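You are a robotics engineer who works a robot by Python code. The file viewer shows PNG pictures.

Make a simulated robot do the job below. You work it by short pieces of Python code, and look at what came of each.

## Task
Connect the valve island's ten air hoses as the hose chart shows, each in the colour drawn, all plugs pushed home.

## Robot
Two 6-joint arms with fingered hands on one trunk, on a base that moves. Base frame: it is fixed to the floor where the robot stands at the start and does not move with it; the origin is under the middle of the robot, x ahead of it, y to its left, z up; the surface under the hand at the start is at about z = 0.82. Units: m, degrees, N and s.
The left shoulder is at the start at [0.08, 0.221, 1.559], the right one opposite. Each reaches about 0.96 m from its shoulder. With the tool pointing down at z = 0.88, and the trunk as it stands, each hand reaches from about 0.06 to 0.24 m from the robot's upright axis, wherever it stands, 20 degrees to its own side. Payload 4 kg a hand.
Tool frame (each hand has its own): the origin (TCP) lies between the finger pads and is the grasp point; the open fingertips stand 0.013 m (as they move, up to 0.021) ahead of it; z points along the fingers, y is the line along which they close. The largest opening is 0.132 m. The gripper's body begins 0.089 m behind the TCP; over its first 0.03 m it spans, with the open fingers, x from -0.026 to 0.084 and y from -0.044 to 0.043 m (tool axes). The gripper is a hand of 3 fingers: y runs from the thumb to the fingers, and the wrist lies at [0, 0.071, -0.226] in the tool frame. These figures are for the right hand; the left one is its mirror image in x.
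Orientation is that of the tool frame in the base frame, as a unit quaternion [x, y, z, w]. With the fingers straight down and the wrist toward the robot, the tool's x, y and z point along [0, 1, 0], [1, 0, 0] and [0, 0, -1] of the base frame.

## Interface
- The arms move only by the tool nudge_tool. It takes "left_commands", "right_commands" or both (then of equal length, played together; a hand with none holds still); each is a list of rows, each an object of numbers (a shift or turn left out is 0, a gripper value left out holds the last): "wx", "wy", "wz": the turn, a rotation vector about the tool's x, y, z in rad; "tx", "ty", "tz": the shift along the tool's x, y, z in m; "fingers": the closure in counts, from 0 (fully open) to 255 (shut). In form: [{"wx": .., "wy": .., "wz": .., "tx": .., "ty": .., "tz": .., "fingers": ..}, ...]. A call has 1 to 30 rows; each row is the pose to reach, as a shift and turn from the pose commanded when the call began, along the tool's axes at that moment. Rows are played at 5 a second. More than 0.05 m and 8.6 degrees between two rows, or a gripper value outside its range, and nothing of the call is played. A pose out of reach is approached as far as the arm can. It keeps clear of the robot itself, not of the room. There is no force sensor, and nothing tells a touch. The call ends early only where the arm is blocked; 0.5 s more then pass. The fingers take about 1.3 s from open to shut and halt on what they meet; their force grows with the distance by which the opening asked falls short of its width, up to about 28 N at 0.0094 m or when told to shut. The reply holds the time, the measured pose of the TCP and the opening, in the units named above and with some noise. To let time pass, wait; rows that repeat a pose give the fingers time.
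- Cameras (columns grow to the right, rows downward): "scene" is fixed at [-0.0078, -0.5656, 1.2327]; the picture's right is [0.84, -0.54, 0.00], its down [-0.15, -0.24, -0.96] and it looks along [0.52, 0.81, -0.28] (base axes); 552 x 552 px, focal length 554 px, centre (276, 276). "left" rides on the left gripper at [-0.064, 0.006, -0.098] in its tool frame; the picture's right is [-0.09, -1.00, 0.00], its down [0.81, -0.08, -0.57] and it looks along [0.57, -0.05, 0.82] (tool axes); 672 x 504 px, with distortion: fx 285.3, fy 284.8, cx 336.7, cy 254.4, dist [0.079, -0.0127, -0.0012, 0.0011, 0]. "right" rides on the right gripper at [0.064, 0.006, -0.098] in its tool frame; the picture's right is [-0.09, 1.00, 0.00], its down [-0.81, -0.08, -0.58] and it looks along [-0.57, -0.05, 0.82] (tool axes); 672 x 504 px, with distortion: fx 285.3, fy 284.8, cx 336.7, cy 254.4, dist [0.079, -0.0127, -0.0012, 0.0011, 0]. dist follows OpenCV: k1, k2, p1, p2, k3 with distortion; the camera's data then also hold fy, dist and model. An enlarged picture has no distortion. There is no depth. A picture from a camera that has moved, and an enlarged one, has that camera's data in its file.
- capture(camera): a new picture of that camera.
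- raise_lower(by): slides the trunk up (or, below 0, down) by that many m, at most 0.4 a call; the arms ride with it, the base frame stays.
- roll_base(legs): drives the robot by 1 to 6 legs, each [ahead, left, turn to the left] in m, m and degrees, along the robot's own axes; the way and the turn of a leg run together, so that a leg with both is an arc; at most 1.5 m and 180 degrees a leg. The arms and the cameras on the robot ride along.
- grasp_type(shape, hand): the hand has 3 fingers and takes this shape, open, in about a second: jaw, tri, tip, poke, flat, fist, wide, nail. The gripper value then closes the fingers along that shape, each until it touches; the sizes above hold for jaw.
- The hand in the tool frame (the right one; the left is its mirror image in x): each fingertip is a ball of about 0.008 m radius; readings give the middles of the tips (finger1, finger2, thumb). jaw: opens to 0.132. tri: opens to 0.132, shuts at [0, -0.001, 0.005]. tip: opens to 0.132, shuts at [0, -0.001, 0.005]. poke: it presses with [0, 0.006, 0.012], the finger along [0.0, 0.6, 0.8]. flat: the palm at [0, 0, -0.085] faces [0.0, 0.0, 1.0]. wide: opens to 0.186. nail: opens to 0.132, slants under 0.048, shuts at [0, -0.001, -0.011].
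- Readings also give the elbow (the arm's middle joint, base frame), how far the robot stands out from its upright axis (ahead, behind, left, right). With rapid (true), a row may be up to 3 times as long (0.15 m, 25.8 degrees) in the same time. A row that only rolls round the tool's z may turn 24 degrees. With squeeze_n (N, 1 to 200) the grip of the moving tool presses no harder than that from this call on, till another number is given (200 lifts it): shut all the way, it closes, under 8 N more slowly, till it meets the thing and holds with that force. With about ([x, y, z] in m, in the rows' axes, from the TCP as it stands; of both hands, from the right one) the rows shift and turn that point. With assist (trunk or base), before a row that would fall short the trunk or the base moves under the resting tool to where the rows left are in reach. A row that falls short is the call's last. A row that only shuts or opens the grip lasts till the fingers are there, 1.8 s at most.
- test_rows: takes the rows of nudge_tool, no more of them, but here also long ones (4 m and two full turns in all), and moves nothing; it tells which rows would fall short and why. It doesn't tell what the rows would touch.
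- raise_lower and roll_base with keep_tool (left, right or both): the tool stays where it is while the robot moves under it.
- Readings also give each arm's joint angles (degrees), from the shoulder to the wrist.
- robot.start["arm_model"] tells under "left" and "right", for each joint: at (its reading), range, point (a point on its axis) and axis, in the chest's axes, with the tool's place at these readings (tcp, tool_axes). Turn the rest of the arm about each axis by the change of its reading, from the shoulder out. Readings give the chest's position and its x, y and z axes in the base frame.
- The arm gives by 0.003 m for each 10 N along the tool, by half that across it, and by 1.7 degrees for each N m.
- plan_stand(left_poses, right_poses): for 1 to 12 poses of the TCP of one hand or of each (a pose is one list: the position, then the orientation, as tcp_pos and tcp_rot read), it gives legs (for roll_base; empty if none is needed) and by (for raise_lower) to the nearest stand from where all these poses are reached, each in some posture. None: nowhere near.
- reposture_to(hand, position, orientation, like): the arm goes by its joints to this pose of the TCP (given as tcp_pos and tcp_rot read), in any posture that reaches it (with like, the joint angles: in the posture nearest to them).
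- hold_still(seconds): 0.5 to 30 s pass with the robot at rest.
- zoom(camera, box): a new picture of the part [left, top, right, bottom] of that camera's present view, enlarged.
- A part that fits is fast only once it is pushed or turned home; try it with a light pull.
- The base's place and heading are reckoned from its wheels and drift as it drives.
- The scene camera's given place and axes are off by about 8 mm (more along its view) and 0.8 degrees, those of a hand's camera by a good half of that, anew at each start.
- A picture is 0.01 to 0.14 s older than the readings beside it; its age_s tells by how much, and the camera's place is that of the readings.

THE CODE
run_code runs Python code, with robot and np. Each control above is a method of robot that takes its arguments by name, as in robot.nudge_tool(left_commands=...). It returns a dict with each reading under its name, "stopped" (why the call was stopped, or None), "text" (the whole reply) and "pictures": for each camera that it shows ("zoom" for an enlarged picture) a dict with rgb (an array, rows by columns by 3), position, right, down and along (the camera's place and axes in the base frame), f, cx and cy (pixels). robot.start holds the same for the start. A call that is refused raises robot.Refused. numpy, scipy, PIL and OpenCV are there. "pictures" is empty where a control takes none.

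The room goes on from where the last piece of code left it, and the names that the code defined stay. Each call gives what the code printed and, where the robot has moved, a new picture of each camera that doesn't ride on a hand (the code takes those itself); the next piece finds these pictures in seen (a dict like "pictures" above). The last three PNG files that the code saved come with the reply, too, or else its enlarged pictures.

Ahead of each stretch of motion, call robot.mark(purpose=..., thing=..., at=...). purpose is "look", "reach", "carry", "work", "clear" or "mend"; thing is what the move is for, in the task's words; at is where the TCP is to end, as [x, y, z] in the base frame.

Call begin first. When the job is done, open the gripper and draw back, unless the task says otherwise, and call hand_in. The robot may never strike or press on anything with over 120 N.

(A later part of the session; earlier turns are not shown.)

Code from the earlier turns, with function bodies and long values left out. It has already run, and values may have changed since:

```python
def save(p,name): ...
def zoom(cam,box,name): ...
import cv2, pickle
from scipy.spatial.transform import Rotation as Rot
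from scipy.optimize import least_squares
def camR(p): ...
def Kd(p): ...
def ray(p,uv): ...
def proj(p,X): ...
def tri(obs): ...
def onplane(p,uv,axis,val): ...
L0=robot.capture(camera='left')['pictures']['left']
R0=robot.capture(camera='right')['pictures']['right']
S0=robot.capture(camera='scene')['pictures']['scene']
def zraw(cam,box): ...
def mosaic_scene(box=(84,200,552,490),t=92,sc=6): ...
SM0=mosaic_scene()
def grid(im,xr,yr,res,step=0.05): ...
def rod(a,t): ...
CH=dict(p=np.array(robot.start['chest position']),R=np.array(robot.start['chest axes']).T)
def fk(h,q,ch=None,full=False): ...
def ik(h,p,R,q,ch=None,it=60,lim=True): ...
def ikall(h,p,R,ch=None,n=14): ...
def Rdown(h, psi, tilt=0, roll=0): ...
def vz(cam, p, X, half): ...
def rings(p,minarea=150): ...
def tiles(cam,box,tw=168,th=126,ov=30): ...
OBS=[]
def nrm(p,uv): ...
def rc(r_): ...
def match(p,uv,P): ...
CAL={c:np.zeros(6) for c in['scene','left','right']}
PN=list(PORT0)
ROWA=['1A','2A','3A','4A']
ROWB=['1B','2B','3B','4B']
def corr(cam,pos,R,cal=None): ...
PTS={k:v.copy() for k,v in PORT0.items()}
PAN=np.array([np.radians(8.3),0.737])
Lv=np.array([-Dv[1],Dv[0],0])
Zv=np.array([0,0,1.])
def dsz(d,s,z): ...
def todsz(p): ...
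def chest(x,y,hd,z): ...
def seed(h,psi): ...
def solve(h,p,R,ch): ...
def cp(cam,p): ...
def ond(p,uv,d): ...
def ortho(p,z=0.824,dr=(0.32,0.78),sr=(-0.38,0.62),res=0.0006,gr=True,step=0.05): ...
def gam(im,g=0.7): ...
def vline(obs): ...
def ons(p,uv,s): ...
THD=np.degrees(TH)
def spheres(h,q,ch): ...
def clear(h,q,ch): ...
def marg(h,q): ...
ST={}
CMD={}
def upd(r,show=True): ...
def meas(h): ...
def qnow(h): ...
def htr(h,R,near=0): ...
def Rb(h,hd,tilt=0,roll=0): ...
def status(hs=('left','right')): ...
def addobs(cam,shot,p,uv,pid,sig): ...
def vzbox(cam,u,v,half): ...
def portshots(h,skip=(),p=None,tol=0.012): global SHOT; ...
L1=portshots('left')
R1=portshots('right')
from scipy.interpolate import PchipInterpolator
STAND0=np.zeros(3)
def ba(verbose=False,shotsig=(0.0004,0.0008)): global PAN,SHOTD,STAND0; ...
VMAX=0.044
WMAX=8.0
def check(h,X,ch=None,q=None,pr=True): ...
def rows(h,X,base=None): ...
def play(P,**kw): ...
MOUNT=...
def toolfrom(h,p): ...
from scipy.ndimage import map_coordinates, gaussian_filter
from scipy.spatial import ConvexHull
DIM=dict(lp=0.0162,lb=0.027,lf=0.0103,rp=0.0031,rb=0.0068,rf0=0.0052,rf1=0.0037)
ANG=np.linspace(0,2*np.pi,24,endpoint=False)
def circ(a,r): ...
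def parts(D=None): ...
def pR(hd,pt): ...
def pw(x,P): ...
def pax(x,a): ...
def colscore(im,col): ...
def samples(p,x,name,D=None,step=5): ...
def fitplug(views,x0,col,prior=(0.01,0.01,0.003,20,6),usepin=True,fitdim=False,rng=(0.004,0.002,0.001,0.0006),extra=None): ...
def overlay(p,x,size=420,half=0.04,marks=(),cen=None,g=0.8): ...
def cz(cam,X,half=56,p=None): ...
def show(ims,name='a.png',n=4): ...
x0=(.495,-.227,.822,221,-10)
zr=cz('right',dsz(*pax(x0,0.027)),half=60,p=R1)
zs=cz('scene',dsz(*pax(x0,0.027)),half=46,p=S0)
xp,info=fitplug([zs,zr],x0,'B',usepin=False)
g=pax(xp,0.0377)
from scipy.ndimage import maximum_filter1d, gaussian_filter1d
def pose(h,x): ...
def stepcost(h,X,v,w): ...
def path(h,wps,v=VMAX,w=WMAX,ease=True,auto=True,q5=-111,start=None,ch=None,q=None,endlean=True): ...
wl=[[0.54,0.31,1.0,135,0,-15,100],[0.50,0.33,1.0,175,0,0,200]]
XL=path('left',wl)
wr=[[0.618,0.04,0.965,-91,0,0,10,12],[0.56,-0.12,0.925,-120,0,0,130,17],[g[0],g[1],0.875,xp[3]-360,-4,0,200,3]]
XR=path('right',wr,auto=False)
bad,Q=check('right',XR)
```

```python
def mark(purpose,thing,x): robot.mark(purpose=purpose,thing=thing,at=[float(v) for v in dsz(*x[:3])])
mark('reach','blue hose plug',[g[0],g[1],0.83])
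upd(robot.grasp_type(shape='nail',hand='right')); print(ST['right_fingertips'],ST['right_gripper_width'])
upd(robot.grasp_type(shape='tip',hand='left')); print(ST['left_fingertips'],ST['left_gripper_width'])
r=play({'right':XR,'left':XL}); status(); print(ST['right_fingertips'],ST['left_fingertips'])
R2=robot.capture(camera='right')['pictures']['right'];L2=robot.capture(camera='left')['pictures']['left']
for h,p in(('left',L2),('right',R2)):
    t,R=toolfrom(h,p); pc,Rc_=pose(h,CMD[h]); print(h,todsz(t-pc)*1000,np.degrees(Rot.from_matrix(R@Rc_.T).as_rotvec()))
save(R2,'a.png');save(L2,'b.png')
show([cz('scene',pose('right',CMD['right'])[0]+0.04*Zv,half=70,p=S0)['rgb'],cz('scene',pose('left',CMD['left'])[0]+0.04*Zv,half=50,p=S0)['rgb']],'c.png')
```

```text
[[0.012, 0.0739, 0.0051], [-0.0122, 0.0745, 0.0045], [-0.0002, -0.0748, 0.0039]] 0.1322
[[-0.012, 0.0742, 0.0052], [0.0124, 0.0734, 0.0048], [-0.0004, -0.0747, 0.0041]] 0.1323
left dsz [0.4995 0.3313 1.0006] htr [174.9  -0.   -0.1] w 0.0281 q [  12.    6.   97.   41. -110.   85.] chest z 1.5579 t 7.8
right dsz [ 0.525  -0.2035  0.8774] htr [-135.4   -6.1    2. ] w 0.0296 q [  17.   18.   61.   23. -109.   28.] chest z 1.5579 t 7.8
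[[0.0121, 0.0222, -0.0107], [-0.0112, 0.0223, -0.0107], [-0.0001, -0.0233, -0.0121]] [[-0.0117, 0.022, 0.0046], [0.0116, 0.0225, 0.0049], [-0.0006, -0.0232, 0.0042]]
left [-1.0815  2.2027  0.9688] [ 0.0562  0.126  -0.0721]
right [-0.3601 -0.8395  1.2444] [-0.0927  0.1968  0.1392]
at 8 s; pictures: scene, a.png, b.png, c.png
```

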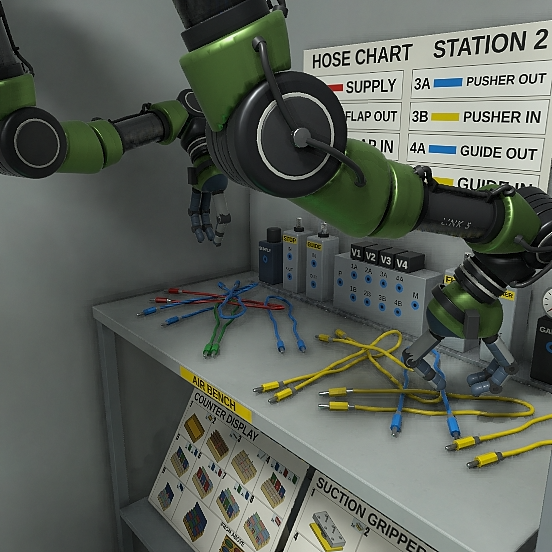

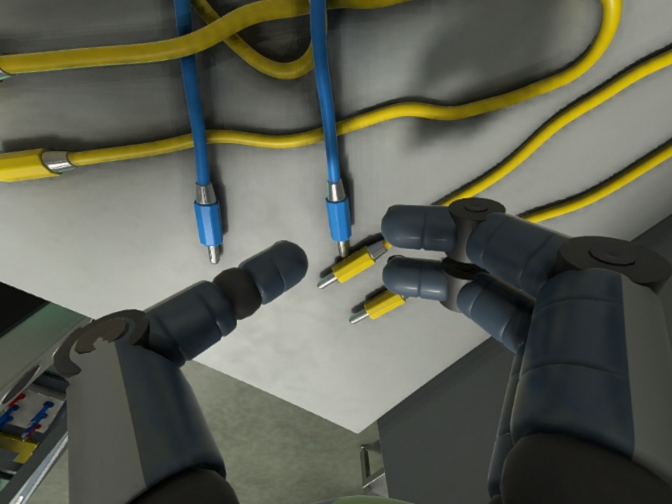

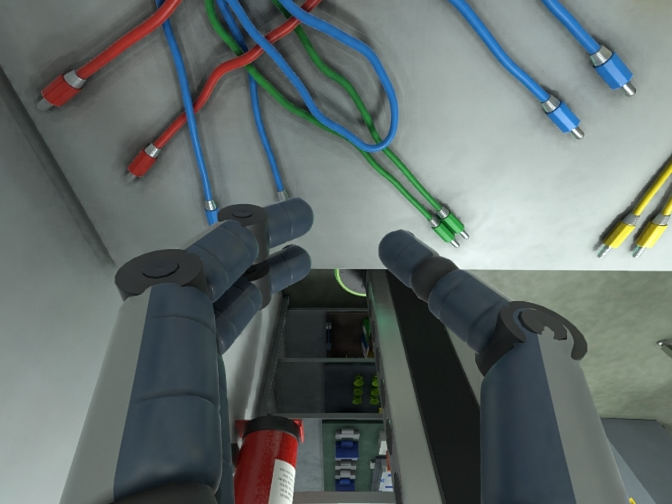

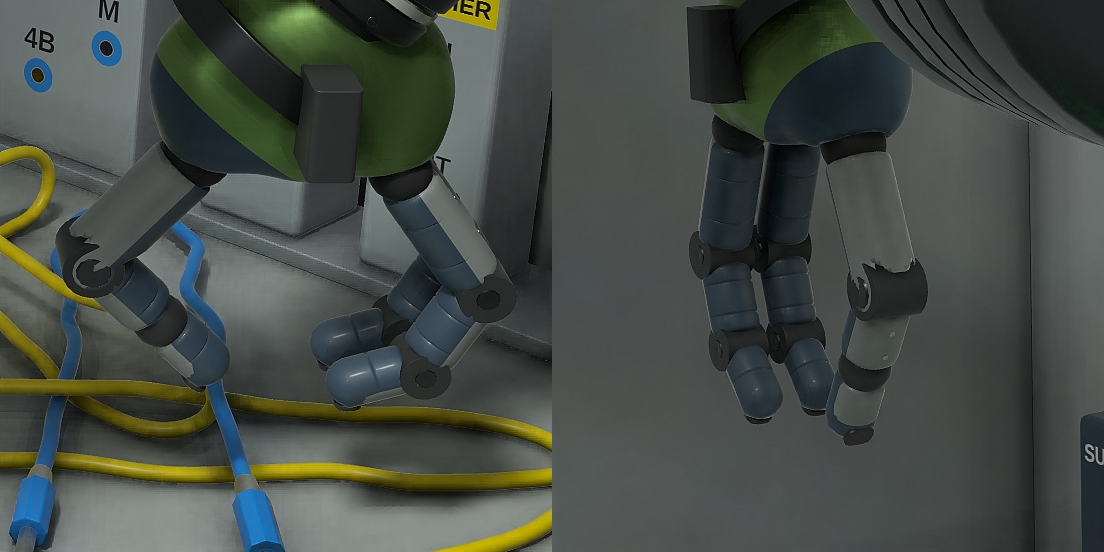

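```python
a=cz('scene',pose('right',CMD['right'])[0]+0.012*Zv,half=40,p=S0);b=cz('scene',pose('left',CMD['left'])[0]+0.01*Zv,half=24,p=S0)
show([gam(a['rgb']),gam(b['rgb'])],'a.png')
za=cp('right',zraw('right',[230,160,470,340]));zb=cp('left',zraw('left',[215,160,455,340]))
def tipsdraw(h,p,pp):
    t,R=toolfrom(h,pp); im=gam(p['rgb'],0.6).copy()
    for f_ in ST[h+'_fingertips']:
        X=t+R@np.array(f_); v=X-p['position']; dist=np.linalg.norm(v); v/=dist; e1=np.cross(v,[0.3,0.5,0.8]);e1/=np.linalg.norm(e1);e2=np.cross(v,e1)
        U=proj(p,X+0.008*(np.cos(ANG)[:,None]*e1+np.sin(ANG)[:,None]*e2)); cv2.polylines(im,[((U-0.5)*16).astype(np.int32)],True,(255,0,255),1,cv2.LINE_AA,4)
    return im
show([tipsdraw('right',za,R2),tipsdraw('left',zb,L2)],'b.png')
show([tipsdraw('right',a,R2),tipsdraw('left',b,L2)],'a.png')
zr=cz('right',dsz(*pax(xp,0.027)),half=60,p=R2); zs=cz('scene',dsz(*pax(xp,0.027)),half=46,p=S0); zr1=zr
xp,info=fitplug([zs,zr],xp,'B'); print(xp,info); show([overlay(zs,xp,420),overlay(zr,xp,420)],'c.png')
```

```text
[  0.4986  -0.2275   0.8221 224.9144  -6.7209] [('body', 47, 23), ('pin', 13, 11), ('body', 44, 21), ('pin', 20, 19)]
at 8 s; pictures: b.png, a.png, c.png
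```

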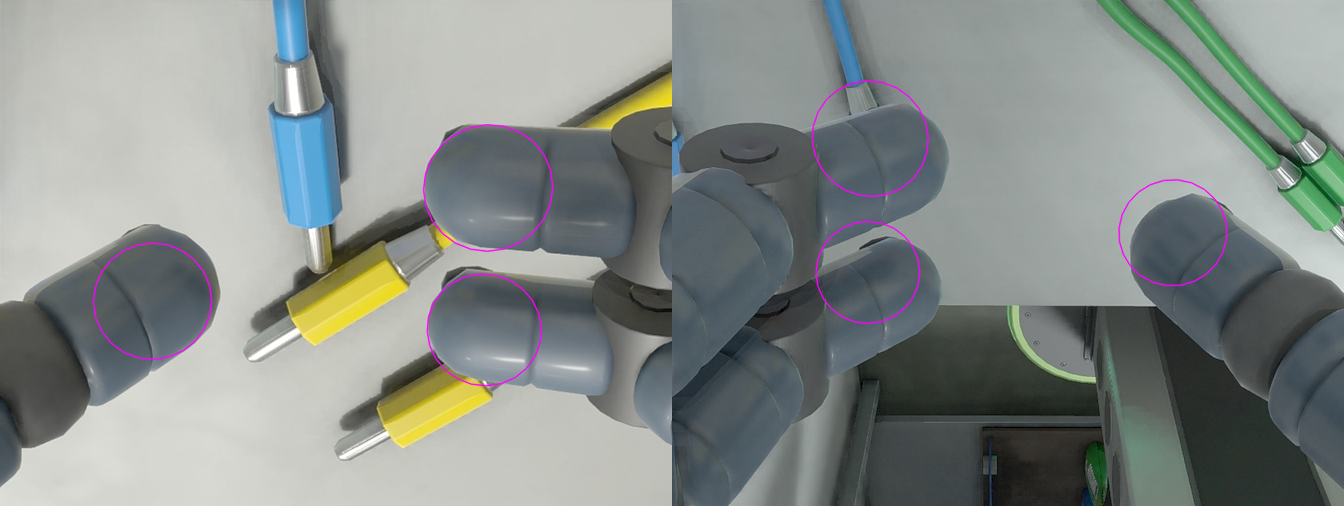

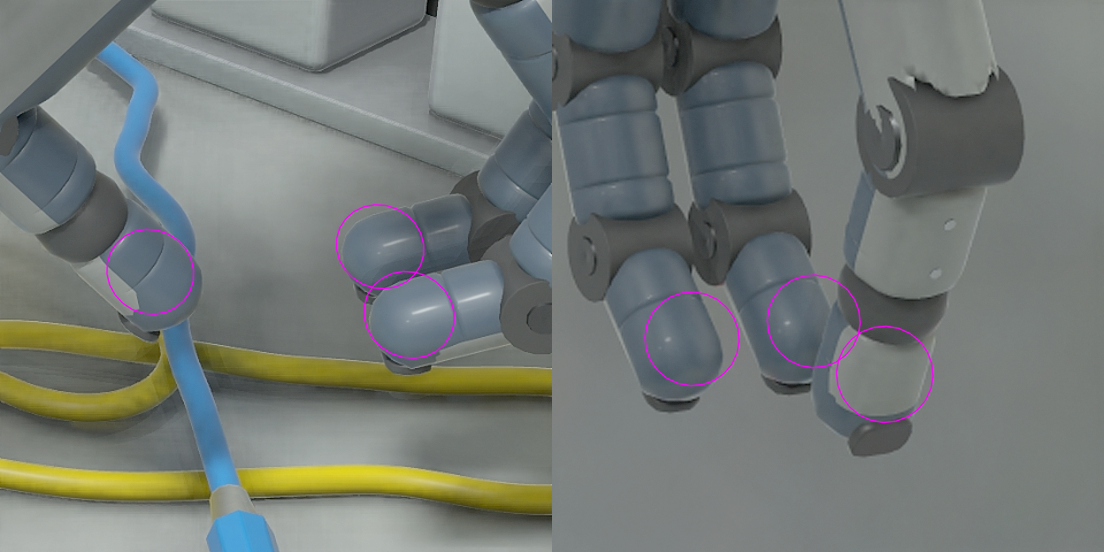

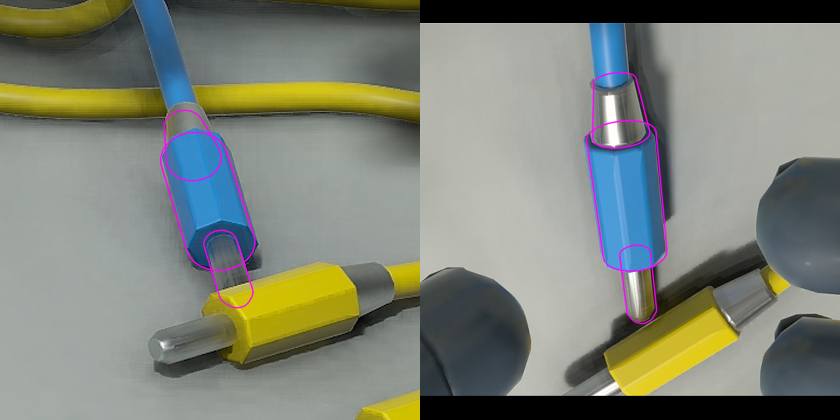

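```python
PX={'Y1a':(.3747,.045,.8245,171,1),'Y1b':(.372,.003,.824,189,0),'Y2a':(.603,.147,.821,86,-10),'Y2b':(.652,.145,.822,73,-3),'Y3a':(.448,-.021,.822,134,-7),'Y3b':(.42,-.05,.824,136,0),'Y4a':(.47,-.229,.824,163,0),'Y4b':(.459,-.2655,.824,163,0),'B4a':(.444,-.167,.823,211,-6),'B4b':tuple(xp),'B1a':(.501,.1265,.824,225,0),'B1b':(.532,.104,.824,225,0),'B2a':(.392,.461,.824,192,0),'B2b':(.403,.379,.824,192,0),'Ra':(.517,.582,.824,118,0),'Rb':(.463,.541,.824,120,0),'B3a':(.652,.553,.824,74,0),'B3b':(.70,.537,.824,52,0),'Ga':(.386,.199,.824,226,0),'Gb':(.397,.19,.824,226,0)}
Sc=cp('scene',SM0)
def crop(p,X,hp):
    c=proj(p,X)[0]; H,W=p['rgb'].shape[:2]; x0=int(max(0,c[0]-hp));y0=int(max(0,c[1]-hp)); q=dict(p); q['rgb']=p['rgb'][y0:int(c[1]+hp),x0:int(c[0]+hp)].copy(); q['cx']=p['cx']-x0;q['cy']=p['cy']-y0; return q
def up(p,k):
    q=dict(p); q['rgb']=cv2.resize(p['rgb'],None,fx=k,fy=k,interpolation=cv2.INTER_CUBIC)
    for n in('f','cx','cy','fy'):
        if n in p: q[n]=p[n]*k
    return q
todo={('left',0):(L0,['B1a','B1b','Y2a','Y2b','B3a','B3b','Ra']),('left',1):(L1,['B3a','B3b','Ra']),('left',10):(L2,['Ra','Rb','B1a','B1b','Y1a','Y1b']),('right',0):(R0,['Y3a','Y3b','B4a','B4b','Y4a','Y4b']),('right',2):(R1,['Y2a','Y2b','Y1a','Y1b','B4a','B4b','Y4a','Y4b']),('right',11):(R2,['B4a','B4b','Y4a']),('scene',0):(SM0,['Y1a','Y1b','Y2a','Y2b','Y3a','Y3b','Y4a','Y4b','B4a','B4b','B1a','B1b','Ra','Rb','B3a','B3b'])}
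SHOT=11; ims=[]; TIE=[]
for (cam,sh),(p,ks) in todo.items():
    for k in ks:
        X=dsz(*pax(PX[k],0.027))
        if sh>=10: v=cz(cam,X,half=56,p=p)
        elif cam=='scene': v=crop(cp(cam,p),X,200)
        else: v=up(crop(cp(cam,p),X,60),4)
        x,info=fitplug([v],PX[k],k[0],prior=(0.01,0.01,0.0007,10,2),rng=(0.005,0.003,0.0015,0.0008),usepin=False)
        TIE.append((cam,sh,p,proj(cp(cam,p),dsz(*pax(x,0.0288)))[0],k+'_c')); im=overlay(v,x,170,0.036); cv2.putText(im,'%s%d %s'%(cam[0],sh,k),(2,14),0,0.5,(255,255,255),1); ims.append(im)
show(ims,n=9)
```

```text
at 8 s; pictures: a.png
```

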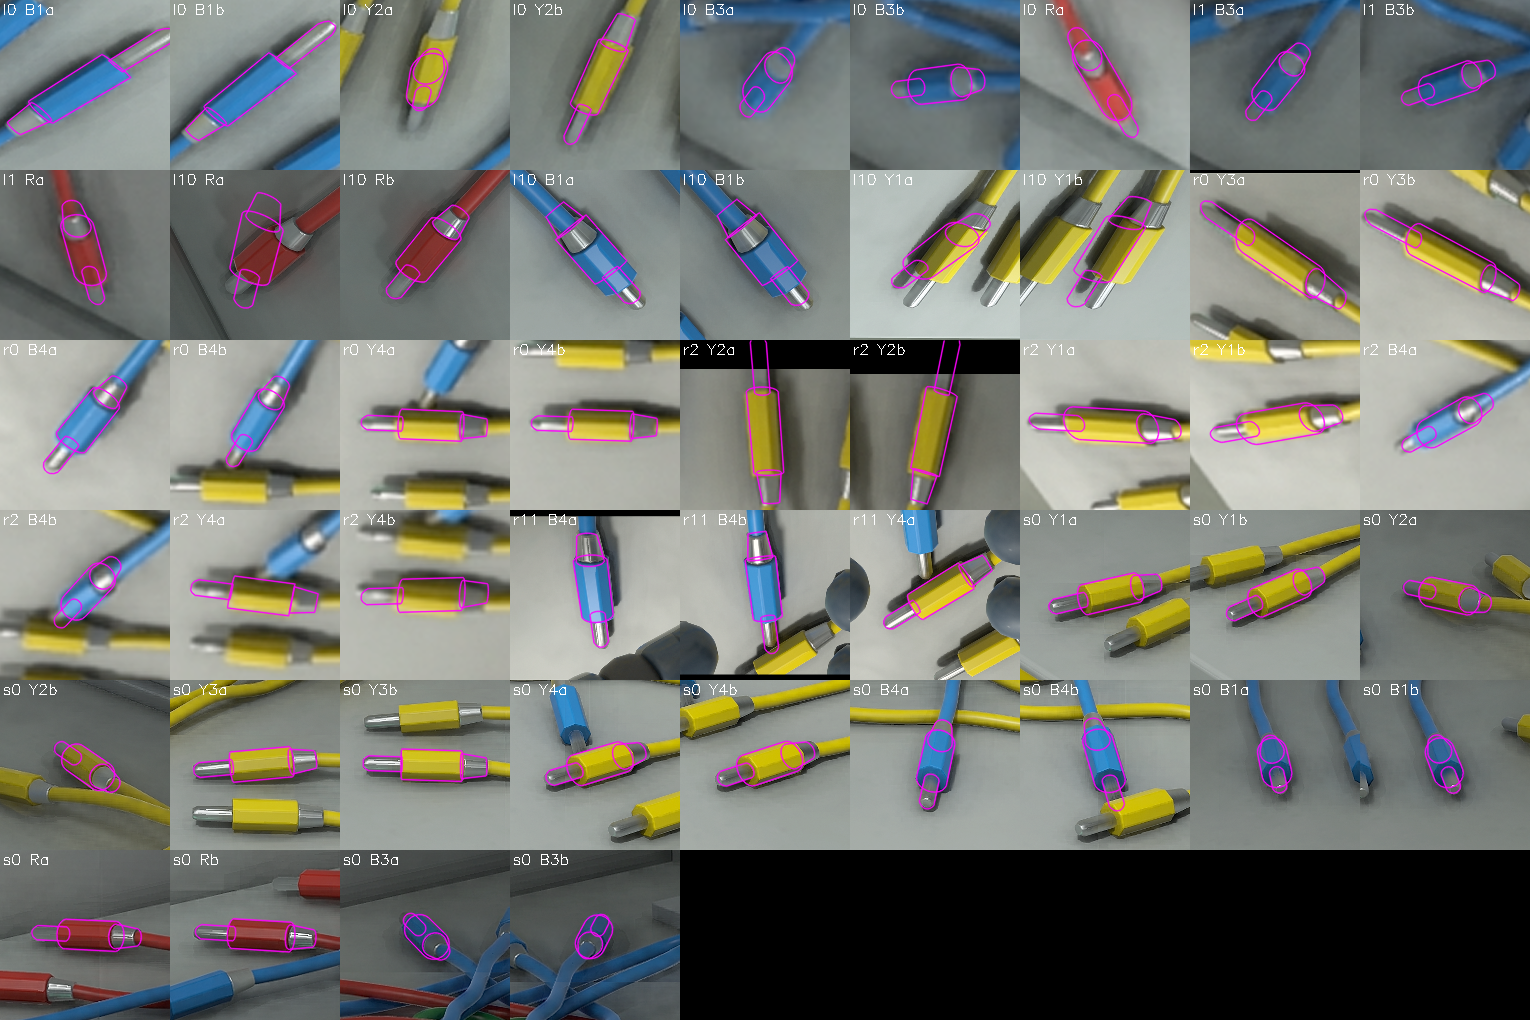

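```python
def coarse(p,x,col,rad=0.012,dh=(-8,0,8),n=None):
    sc=colscore(p['rgb'],col); X=dsz(*pax(x,0.0288)); mm=np.linalg.norm(X-p['position'])/p['f']; k=min(1,mm/0.0004); sc=cv2.resize(sc,None,fx=k,fy=k,interpolation=cv2.INTER_AREA); mm/=k
    N=int(rad/mm); pad=N+200; sc=np.pad(sc,pad); best=None
    for d_ in dh:
        y=np.array(x,float); y[3]+=d_; y[:3]+=pax(x,0.0288)-pax(y,0.0288)
        U=proj(p,pw(y,parts()['body']))*k+pad; o=np.floor(U.min(0)-12).astype(int); sz=np.ceil(U.max(0)+12).astype(int)-o
        m=np.zeros(sz[::-1],np.uint8); cv2.fillConvexPoly(m,((U-o-0.5)[ConvexHull(U).vertices]*16).astype(np.int32),1,8,4)
        ring=cv2.dilate(m,cv2.getStructuringElement(cv2.MORPH_ELLIPSE,(11,11)))-m; T=m/m.sum()-0.7*ring/ring.sum()
        r=cv2.matchTemplate(sc[o[1]-N:o[1]+sz[1]+N,o[0]-N:o[0]+sz[0]+N].astype('f4'),T.astype('f4'),cv2.TM_CCORR)
        j,i=np.unravel_index(r.argmax(),r.shape)
        if best is None or r.max()>best[0]: best=(r.max(),y,np.array([i-N,j-N])/k)
    _,y,sh=best; X2=onplane(p,proj(p,X)[0]+sh,2,X[2]); y[:3]+=todsz(X2-X); return y
badk=[('left',0,'Y2a'),('left',10,'Ra'),('left',10,'Y1a'),('left',10,'Y1b'),('left',10,'B1a'),('left',10,'B1b')]
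ims=[]
for i,(cam,sh,p,uv,pid) in enumerate(TIE):
    k=pid[:-2]
    if (cam,sh,k) in badk:
        X=dsz(*pax(PX[k],0.027)); v=cz(cam,X,half=56,p=p) if sh>=10 else up(crop(cp(cam,p),X,60),4)
        x,info=fitplug([v],coarse(v,PX[k],k[0]),k[0],prior=(0.01,0.01,0.0007,10,2),rng=(0.002,0.0015,0.0008),usepin=False)
        TIE[i]=(cam,sh,p,proj(cp(cam,p),dsz(*pax(x,0.0288)))[0],pid); ims.append(overlay(v,x,200,0.036)); print(k,(pax(x,0.0288)-pax(PX[k],0.0288))*1000)
show(ims,n=9)
ims=[]
for h,p in(('left',L0),('right',R0)):
    keep=ST[h+'_fingertips']; ST[h+'_fingertips']=robot.start[h+'_fingertips']
    ims.append(tipsdraw(h,up(cp(h,p),3),p)[450:900,360:1720]); ST[h+'_fingertips']=keep
show(ims,'b.png',n=1)
```

```text
Y2a [-1.4229 -4.5294 27.2344]
Ra [-2.4162 -1.9321 -3.562 ]
B1a [ -9.4447 -12.5213 -10.3319]
B1b [ -8.2704 -12.6272 -10.3618]
Y1a [ 2.1283  4.0314 11.6086]
Y1b [3.664  4.9092 9.9065]
at 8 s; pictures: a.png, b.png
```

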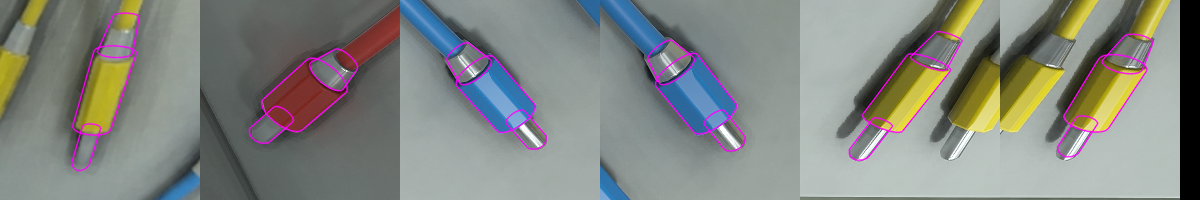

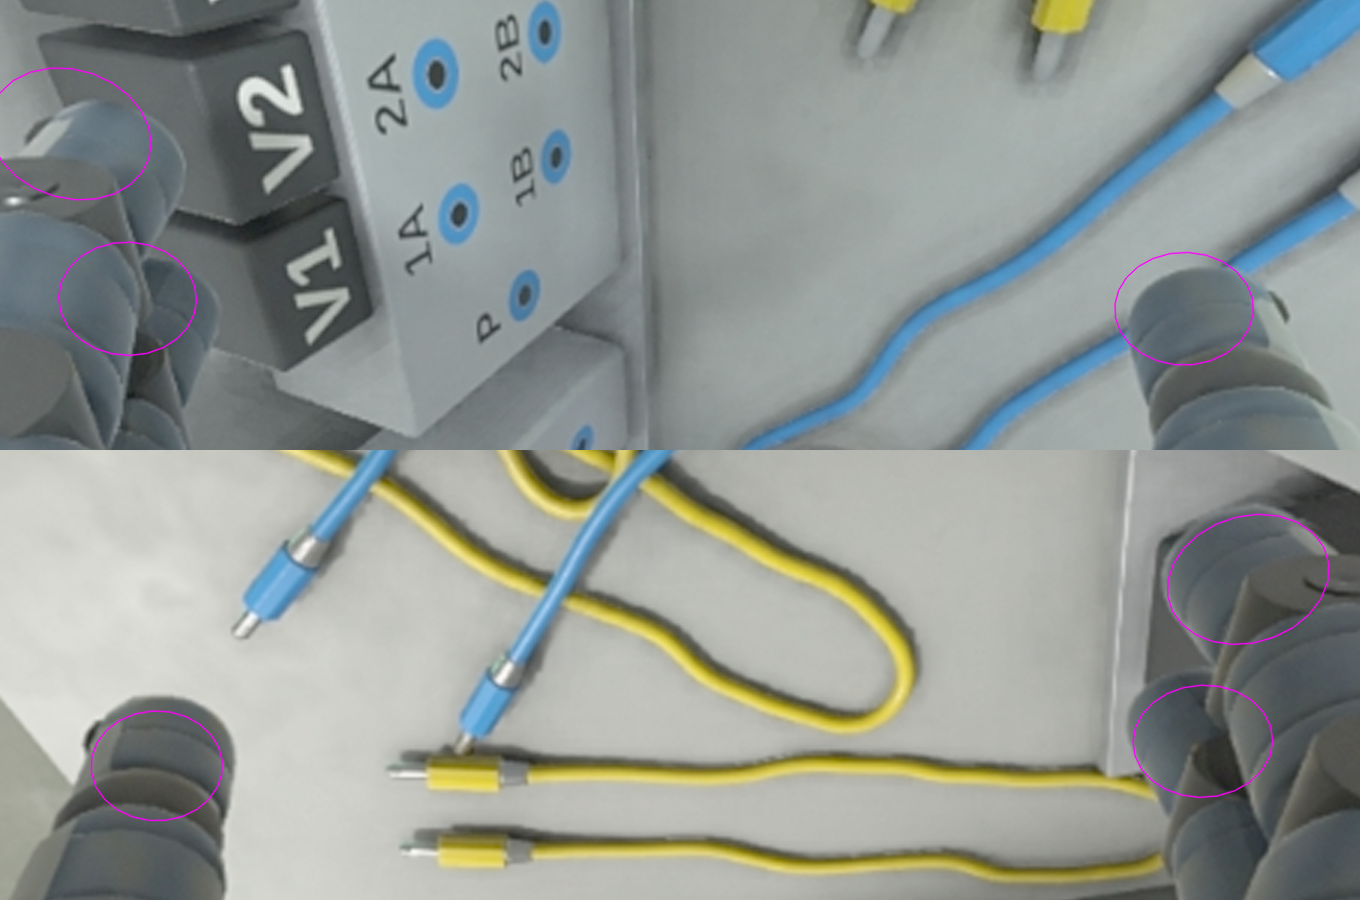

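```python
import inspect
def fitplug(views,x0,col,prior=(0.01,0.01,0.003,20,6),usepin=True,rng=(0.003,0.0015,0.001,0.0006),usebody=None,mask=None):
    x=np.array(x0,float); x0=x.copy(); P=parts(); c0=pax(x0,0.0288)
    SC=[gaussian_filter(colscore(p['rgb'],col),0.8) for p in views]; GI=[gaussian_filter(p['rgb'].astype('f4'),(1,1,0)) for p in views]
    for it,rg in enumerate(rng):
        G=[]
        for vi,(p,sc,gi) in enumerate(zip(views,SC,GI)):
            mm=np.linalg.norm(pw(x,np.array([[-0.025,0,0]]))[0]-p['position'])/p['f']; N=max(3,int(rg/mm)); ts=np.arange(-N-2,N+2.1,0.5); Hh,Ww=sc.shape
            for name in(['body'] if usebody is None or usebody[vi] else [])+(['pin'] if usepin and it>0 else []):
                M=[]
                for i,j,t,q,n in samples(p,x,name,None,step=max(3,0.001/mm)):
                    if not(3<q[0]<Ww-3 and 3<q[1]<Hh-3): continue
                    if mask is not None and mask(p,q,n,mm): continue
                    c=(q+ts[:,None]*n-0.5).T[::-1]
                    if name=='body':
                        v=map_coordinates(sc,c,order=1,mode='nearest'); g=v[:-8]-v[8:]; thr=0.3
                    else:
                        v=np.stack([map_coordinates(gi[...,k],c,order=1,mode='nearest') for k in range(3)],1); g=np.linalg.norm(v[:-8]-v[8:],axis=1)/100; g=np.minimum(g,0.3+0.1*g); thr=0.1
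                    tt=ts[4:-4]; k=int((g*np.exp(-0.5*(tt/N/0.9)**2)).argmax())
                    if g[k]<thr: continue
                    sl=slice(max(k-4,0),k+5); w_=np.clip(g[sl]-0.6*g[k],0,None)
                    M.append((i,j,t,q+n*(tt[sl]@w_/w_.sum()),n))
                if M: G.append((p,name,mm,*[np.array([m[k] for m in M]) for k in range(5)]))
        def f(y,raw=False):
            r=[]
            for p,name,mm,i,j,t,q,n in G:
                U=proj(p,pw(y,P[name])); r.append(((U[i]+(U[j]-U[i])*t[:,None]-q)*n).sum(1)*mm/max(0.0004,rg/4))
            if raw: return r
            e=np.concatenate(r); return np.r_[0.7*np.sign(e)*np.sqrt(np.log1p(e*e)),np.r_[pax(y,0.0288)-c0,y[3:]-x0[3:]]/prior]
        s=least_squares(f,x,x_scale=np.r_[1e-3,1e-3,1e-3,1,1]); x=s.x
    return x,' '.join('%s%d/%d'%(g[1][0],int((np.abs(r)<1.2).sum()),len(r)) for g,r in zip(G,f(s.x,True)))
for cam,sh,p,uv,pid in TIE:
    addobs(cam,sh,p,uv,pid,0.0005 if cam=='scene' else (0.002 if sh>=10 or sh==0 or sh<3 else 0.002)); OBS[-1]['stand']=0 if(sh==0 and cam!='scene') else 1
TIPOBS=[]
def tipobs(h,Xt,shift,sig):
    t,Rm=MOUNT[h]; Xn=Rm.T@(np.array(Xt)-t); c=CAL[h]; Xc=Rot.from_rotvec(c[3:]).inv().apply(Xn-c[:3]); TIPOBS.append((h,Xn,Xc[:2]/Xc[2]+shift,np.array(sig)))
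tipobs('left',[0,0,0.0045],np.array([16,16])/zb['f'],[0.004,0.01]); tipobs('left',[0,0,0.0045],np.array([20,20])/855,[0.006,0.01])
tipobs('right',[0,0,0.0045],np.array([3,-12])/855,[0.005,0.01]); tipobs('right',[0,0,-0.011],np.array([3,-6])/za['f'],[0.004,0.01])
def ba(verbose=False,shotsig=(0.0005,0.0008)):
    global PAN,STAND0,SHOTD
    for o in OBS:
        if o['pid'] not in PTS:
            A=np.zeros((3,3));b=np.zeros(3)
            for o2 in OBS:
                if o2['pid']==o['pid']:
                    pos,R=corr(o2['cam'],o2['pos'],o2['R']); v=R@np.r_[o2['n'],1];v/=np.linalg.norm(v);M=np.eye(3)-np.outer(v,v);A+=M;b+=M@pos
            PTS[o['pid']]=np.linalg.solve(A,b)
    ks=list(PTS); ki={k:i for i,k in enumerate(ks)}; cams=['scene','left','right']
    shots=sorted(set((o['cam'],o['shot']) for o in OBS if o['cam']!='scene')); si={s:i for i,s in enumerate(shots)}
    ci=np.array([cams.index(o['cam']) for o in OBS]); pi=np.array([ki[o['pid']] for o in OBS]); sh=np.array([si.get((o['cam'],o['shot']),len(shots)) for o in OBS])
    pos=np.array([o['pos'] for o in OBS]);Rr=np.array([o['R'] for o in OBS]);n=np.array([o['n'] for o in OBS]);sg=np.array([o['sig'] for o in OBS]); s0=np.array([o['stand']==0 for o in OBS])
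    def un(x): return x[:18].reshape(3,6),x[18:20],x[20:23],x[23:23+3*len(ks)].reshape(-1,3),x[23+3*len(ks):].reshape(-1,6)
    def f(x,raw=False):
        c,pan,st,X,S=un(x); S2=np.vstack([S,np.zeros(6)]); cc=c[ci]+S2[sh]
        XX=X[pi].copy(); XX[s0]=XX[s0]@rod(Zv,st[2]).T+[st[0],st[1],0]
        Xc=np.einsum('nji,nj->ni',Rr,XX-pos)-cc[:,:3]
        Xc=Rot.from_rotvec(cc[:,3:]).inv().apply(Xc)
        e=(Xc[:,:2]/Xc[:,2:]-n)/sg[:,None]
        if raw: return e
        e=e.ravel(); e=np.sign(e)*np.sqrt(4*np.log1p(e*e/4))
        r=[e,(c[0]/[.005,.005,.008,.008,.008,.008]),(c[1:]/[.003,.003,.004,.005,.005,.005]).ravel(),(S/np.repeat(shotsig,3)).ravel(),st/[.003,.003,.005]]
        for h,Xn,nn,s_ in TIPOBS:
            cc=c[cams.index(h)]; Y=Rot.from_rotvec(cc[3:]).inv().apply(Xn-cc[:3]); r.append((Y[:2]/Y[2]-nn)/s_)
        d=np.array([np.cos(pan[0]),np.sin(pan[0]),0]);g=lambda k:X[ki[k]]
        r.append([(g(k)@d-pan[1])/0.0001 for k in PN])
        for row in(ROWA,ROWB): r.append([(g(k)[2]-g(row[0])[2])/0.0001 for k in row[1:]])
        for a_,b_ in list(zip(ROWA,ROWB))+[(u+'_IN',u+'_OUT') for u in['STOP','GUIDE','FLAP','PUSH']]: r.append((g(a_)-g(b_))[:2]/0.0001)
        for u in['STOP','GUIDE','PUSH']: r.append([(g(u+'_IN')[2]-g('FLAP_IN')[2])/0.0001,(g(u+'_OUT')[2]-g('FLAP_OUT')[2])/0.0001])
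        r.append([(g(k)[2]-g('P')[2])/0.0002 for k in['M','GAUGE','SUP']])
        r.append([(g(k+'_c')[2]-g('Y4b_c')[2])/0.0005 for k in['Y4a','Y3b','Y1b','B1a','B1b','Rb']]); r.append([(g('Y4b_c')[2]-0.826)/0.005])
        return np.concatenate([np.ravel(v) for v in r])
    x0=np.r_[np.concatenate([CAL[c] for c in cams]),PAN,STAND0,np.concatenate([PTS[k] for k in ks]),np.zeros(6*len(shots))]
    s=least_squares(f,x0,x_scale=1e-3,max_nfev=40)
    c,PAN,STAND0,X,S=un(s.x); sd=np.sqrt(np.diag(np.linalg.inv(s.jac.T@s.jac))); SHOTD=dict(zip(shots,S))
    for i,cn in enumerate(cams): CAL[cn]=c[i].copy(); print(cn,(c[i,:3]*1000).round(1),np.degrees(c[i,3:]).round(2),'+-',(sd[6*i:6*i+3]*1000).round(1),np.degrees(sd[6*i+3:6*i+6]).round(2))
    for k in ks: PTS[k]=X[ki[k]].copy()
    e=f(s.x,True); print('panel',np.degrees(PAN[0]).round(2),PAN[1].round(4),'rms',np.sqrt((e**2).mean()).round(2),'max',np.abs(e).max().round(1),OBS[int(np.abs(e).max(1).argmax())]['pid'],'shots rms',(S.std(0)*1000).round(2),'stand',STAND0)
    for k in (ks if verbose else ['SUP','2B','GAUGE','Y4b_c']): print(k,todsz(PTS[k]),(sd[23+3*ki[k]:26+3*ki[k]]*1000).round(1))
ba(); print({k:todsz(v).round(4).tolist() for k,v in PTS.items() if k[-2:]=='_c'})
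```

```text
scene [ 0.7 -0.5 10.1] [-0.12 -0.52 -0.12] +- [1.8 1.6 2.1] [0.07 0.1  0.08]
left [-3.9 -2.3 -2.1] [0.19 0.35 0.14] +- [0.4 0.7 0.8] [0.08 0.1  0.1 ]
right [-2.3  2.9 -2.6] [ 0.32 -0.47  0.8 ] +- [0.4 0.6 1. ] [0.08 0.1  0.11]
panel 7.94 0.7331 rms 0.59 max 3.4 B4a_c shots rms [0.41 0.42 0.57 0.29 0.3  0.3 ] stand [ 0.0004 -0.     -0.0012]
SUP [0.7338 0.4576 0.8912] [0.9 1.  1.1]
2B [0.7333 0.1327 0.8673] [0.5 0.7 1.1]
GAUGE [ 0.7328 -0.23    0.8912] [0.8 1.2 1.1]
Y4b_c [ 0.4873 -0.271   0.8278] [0.9 1.1 1.1]
{'B1a_c': [0.5184, 0.1465, 0.8278], 'B1b_c': [0.5485, 0.1248, 0.8278], 'Y2a_c': [0.6015, 0.1169, 0.8296], 'Y2b_c': [0.642, 0.1149, 0.8283], 'B3a_c': [0.6438, 0.5135, 0.8284], 'B3b_c': [0.6798, 0.5005, 0.8282], 'Ra_c': [0.5338, 0.5498, 0.8283], 'Rb_c': [0.4793, 0.5119, 0.8279], 'Y1a_c': [0.4046, 0.0398, 0.8283], 'Y1b_c': [0.4037, 0.0078, 0.8282], 'Y3a_c': [0.4704, -0.0405, 0.8291], 'Y3b_c': [0.4432, -0.0684, 0.8276], 'B4a_c': [0.4696, -0.1505, 0.8287], 'B4b_c': [0.5176, -0.2075, 0.8293], 'Y4a_c': [0.4974, -0.2349, 0.828], 'Y4b_c': [0.4873, -0.271, 0.8278]}
at 8 s; pictures: none, as the robot has not moved
```

```python
ZT=0.8218
def recmd(h,p,k=0.6):
    t,R=toolfrom(h,p); pc,Rc_=pose(h,CMD[h]); e=todsz(0.5*(t+meas(h)[0])-pc); print('tool-cmd mm',(e*1000).round(1),'deg',np.degrees(todsz(Rot.from_matrix(R@Rc_.T).as_rotvec())).round(2)); CMD[h][:3]+=k*e
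recmd('right',R2,1);recmd('left',L2,1)
zr=cz('right',dsz(*pax(xp,0.027)),half=60,p=R2); zs=cz('scene',dsz(*pax(xp,0.027)),half=46,p=S0)
xp,info=fitplug([zs,zr],coarse(zr,xp,'B'),'B'); print(xp,info)
AG=0.0375
g=pax(xp,AG); print(g)
mark('reach','blue hose plug',[g[0],g[1],0.834])
upd(robot.grasp_type(shape='jaw',hand='right')); CMD['right'][6]=0
hd=xp[3]-360
X=path('right',[[g[0],g[1],0.862,hd,-3,0,208],[g[0],g[1],0.8345,hd,-3,0,208]],v=0.02,auto=False); check('right',X)
play({'right':X}); status(['right']); print(ST['right_fingertips'])
R3=robot.capture(camera='right')['pictures']['right']; recmd('right',R3,0)
zr=cz('right',dsz(*pax(xp,0.027)),half=80,p=R3); zs=cz('scene',dsz(*pax(xp,0.027)),half=46,p=S0)
zs['rgb']=tipsdraw('right',zs,R3);zr['rgb']=tipsdraw('right',zr,R3)
show([overlay(zs,xp,560,g=1),overlay(zr,xp,560,g=1)])
```

```text
tool-cmd mm [-0.2 -1.3  1.8] deg [-0.06  0.21  0.14]
tool-cmd mm [-0.8  1.7  0.8] deg [ 0.07  0.12 -0.07]
[  0.4972  -0.2278   0.824  224.66    -7.069 ] b28/46 p10/13 b44/54 p23/23
[ 0.5237 -0.2017  0.8286]
right 7 rows; unreachable [] margin 6@1 clear 0.066@0 q end [  16.   25.   40.   21. -100.   25.] max dq 6.0
right dsz [ 0.523  -0.2017  0.8353] htr [-135.4   -2.8    0.1] w 0.0254 q [  16.   24.   42.   21. -101.   26.] chest z 1.5581 t 10.7
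[[0.0118, 0.0216, 0.0057], [-0.0116, 0.0208, 0.0051], [-0.0002, -0.0249, 0.0048]]
tool-cmd mm [-0.5 -0.1  1.3] deg [-0.18  0.16 -0.14]
at 11 s; pictures: scene, a.png
```

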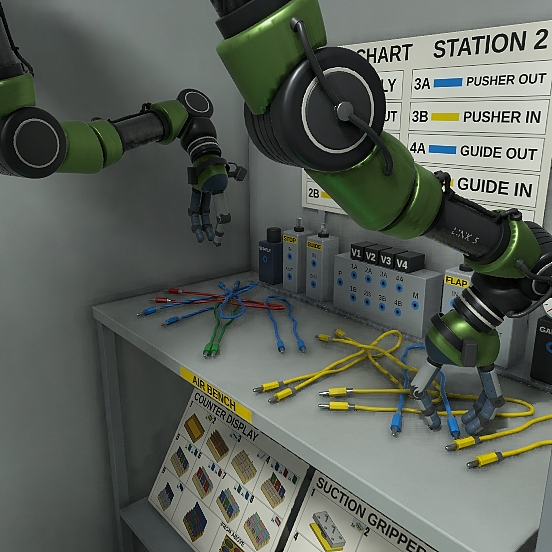

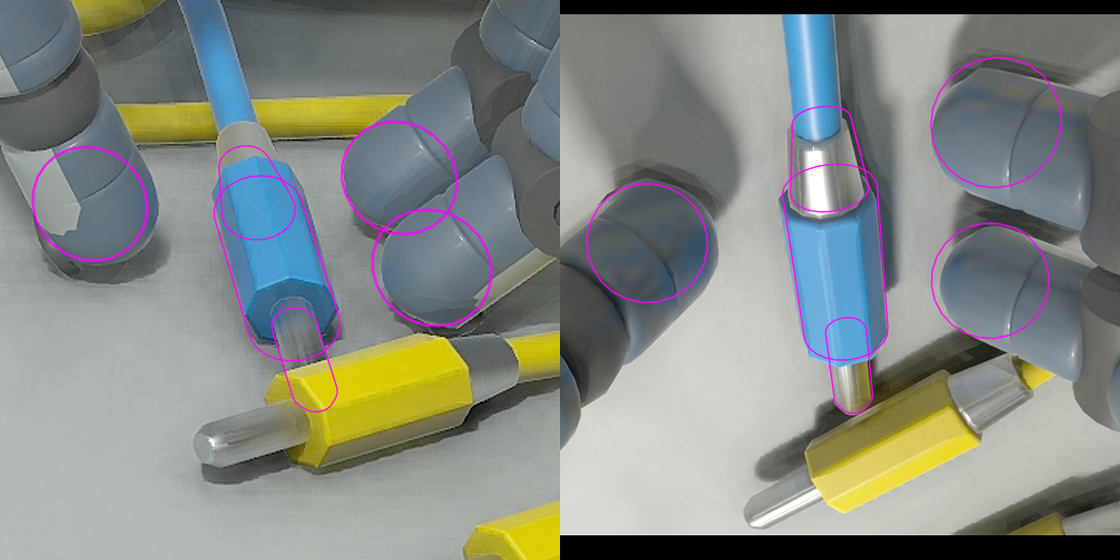

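```python
zr=cz('right',dsz(*pax(xp,0.027)),half=80,p=R3); zs=cz('scene',dsz(*pax(xp,0.027)),half=46,p=S0)
x0=xp.copy(); x0[2]+=0.002
xq,info=fitplug([zs,zr],coarse(zr,x0,'B',rad=0.004,dh=(0,)),'B'); print(xq,info)
def tipsrel(h,p,x):
    t,R=toolfrom(h,p); return np.array([(t+R@np.array(f_)-dsz(*x[:3]))@pR(x[3],x[4]) for f_ in ST[h+'_fingertips']])*[-1000,1000,1000]
print(tipsrel('right',R3,xq).round(1))
show([overlay(zs,xq,500,g=.8),overlay(zr,xq,500,g=.8)])
```

```text
[  0.4981  -0.2268   0.826  224.9285  -6.3935] b40/54 p11/15 b46/47 p20/20
[[ 47.7  21.9  -0.2]
 [ 24.4  20.9   1.9]
 [ 36.1 -24.7   1.4]]
at 11 s; pictures: a.png
```

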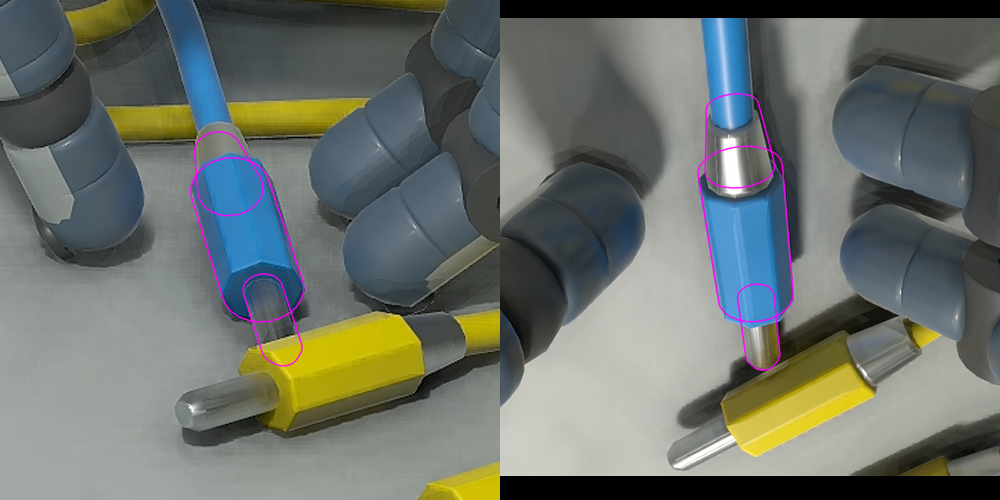

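```python
c=CMD['right'].copy(); back=-todsz(pR(xq[3],0)[:,0]); c[:3]+=0.0012*back; c[2]+=0.0007
c2=c.copy(); c2[6]=255
play({'right':np.array([c,c2])},squeeze_n=16); status(['right']); print(ST['right_fingertips'])
mark('carry','blue hose plug',[0.712,-0.14,0.872])
c3=c2.copy(); c3[2]+=0.035
play({'right':path('right',[c3],v=0.012,auto=False)}); status(['right']); print(ST['right_fingertips'])
R4=robot.capture(camera='right')['pictures']['right']; recmd('right',R4,0)
x0=xq.copy(); x0[2]+=0.035
zr=cz('right',dsz(*pax(x0,0.027)),half=80,p=R4); zs=cz('scene',dsz(*pax(x0,0.027)),half=46,p=S0)
show([overlay(zs,x0,560,g=.8),overlay(zr,x0,560,g=.8)])
```

```text
right dsz [ 0.524  -0.2011  0.8345] htr [-135.6   -2.8    0.1] w 0.0167 q [  16.   24.   42.   21. -101.   26.] chest z 1.558 t 11.8
[[0.0111, 0.012, 0.0039], [-0.0125, 0.0122, 0.0046], [-0.0002, -0.0115, 0.0015]]
right dsz [ 0.5224 -0.2019  0.8685] htr [-135.6   -2.8    0.1] w 0.0165 q [  16.   20.   55.   22. -109.   29.] chest z 1.5581 t 13.2
[[0.0111, 0.012, 0.0039], [-0.0125, 0.0122, 0.0046], [-0.0002, -0.0115, 0.0015]]
tool-cmd mm [-2.  -0.9 -2.1] deg [-0.19 -0.02 -0.14]
at 14 s; pictures: scene, a.png
```

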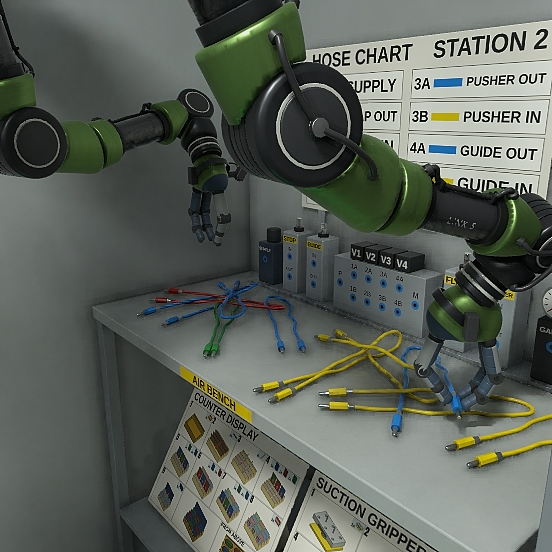

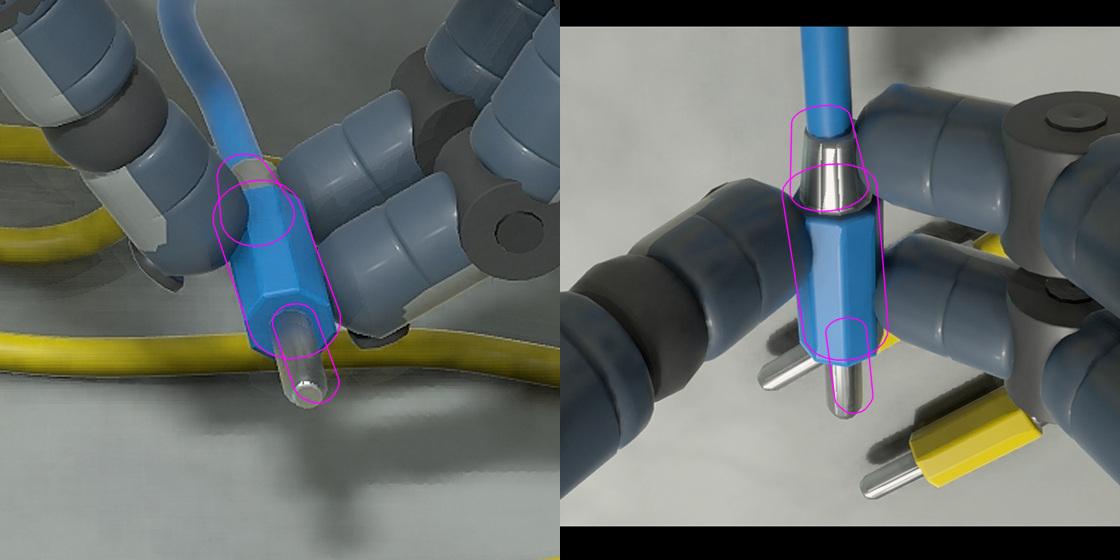

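```python
x0[3]-=3
xh,info=fitplug([zs,zr],coarse(zr,x0,'B',rad=0.004,dh=(0,)),'B'); print(xh,info); print(tipsrel('right',R4,xh).round(1))
show([overlay(zs,xh,450,g=.8),overlay(zr,xh,450,g=.8)])
INH={}
def setinh(h,p,x):
    t,R=toolfrom(h,p); INH[h]=(R.T@(dsz(*x[:3])-t),R.T@pR(x[3],x[4])[:,0]); print('in hand: tip',(INH[h][0]*1000).round(1),'dir',INH[h][1].round(3))
def plugat(h,t,R):
    d=R@INH[h][1]; return np.r_[todsz(t+R@INH[h][0]),np.degrees(np.arctan2(d[1],d[0]))-THD,np.degrees(np.arcsin(d[2]))]
def toolfor(h,tip,roll=0,pitch=0,fingers=255,hd=0):
    y=np.array([0,0,0,hd,0,roll,fingers,0.])
    for k in range(6):
        x=plugat(h,*pose(h,y)); y[3]+=hd-((x[3]-hd+180)%360-180+hd); y[4]+=pitch-x[4]
    y[:3]+=np.array(tip)-plugat(h,*pose(h,y))[:3]; return y
setinh('right',R4,xh)
def port(k): return todsz(PTS[k])
pre=toolfor('right',port('PUSH_OUT')-[0.012,0,0]); print(pre)
def chz(z): return dict(p=np.r_[CH['p'][:2],z],R=CH['R'])
X1=path('right',[[0.545,-0.19,0.905,-100,0,0,255],[0.60,-0.165,0.91,-35,0,0,255]]); b,Q=check('right',X1); print(X1[:,7].round(0))
for z in(1.45,1.39): check('right',X1[-1:],chz(z),Q[-1])
q_=check('right',X1[-1:],chz(1.39),Q[-1],pr=False)[1][-1]
X2=path('right',[pre+[-0.02,0,0.012,-3,0,0,0,0],pre],start=X1[-1],ch=chz(1.39),q=q_); check('right',X2,chz(1.39),q_); print(X2[:,7].round(0))
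for z in(1.56,1.45,1.39,1.34): check('left',np.array([[0.52,0.32,0.96,175,0,0,200,20]]),chz(z))
```

```text
[  0.4963  -0.2262   0.8608 221.6266  -6.4859] b43/43 p18/18 b19/22 p18/18
[[ 48.   10.5  -1.8]
 [ 24.4  11.9  -1. ]
 [ 35.7 -12.4   1.4]]
in hand: tip [-36.3  -0.9   5.1] dir [-0.997 -0.05   0.063]
[  0.6844  -0.1412   0.8702   2.8917   3.6062   0.     255.       0.    ]
right 15 rows; unreachable [] margin 4@8 clear 0.075@0 q end [  -2.   31.   45.  -32. -101.  -52.] max dq 7.0
[ 1.  6. 10. 13. 15. 14. 13. 12.  9.  5.  1.  0.  0.  0.  0.]
right 1 rows; unreachable [0] margin 0@0 clear 0.082@0 q end [  -2.   27.   70.  -36. -115.  -64.] max dq 0
right 1 rows; unreachable [0] margin 0@0 clear 0.082@0 q end [  -2.   28.   79.  -40. -115.  -71.] max dq 0
right 9 rows; unreachable [0, 1] margin 0@0 clear 0.056@8 q end [ -5.  32.  65. -40. -94. -90.] max dq 9.0
[ 3.  9. 15. 17. 12.  7.  2.  0.  0.]
left 1 rows; unreachable [] margin 26@0 clear 0.146@0 q end [ 12.  -3.  98.  42. -89.  68.] max dq 0
left 1 rows; unreachable [] margin 12@0 clear 0.146@0 q end [  12.   -1.  114.   43. -103.   80.] max dq 0
left 1 rows; unreachable [] margin 5@0 clear 0.146@0 q end [  12.    3.  121.   45. -110.   88.] max dq 0
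left 1 rows; unreachable [0] margin 0@0 clear 0.146@0 q end [  12.    7.  125.   48. -115.   95.] max dq 0
at 14 s; pictures: a.png
```

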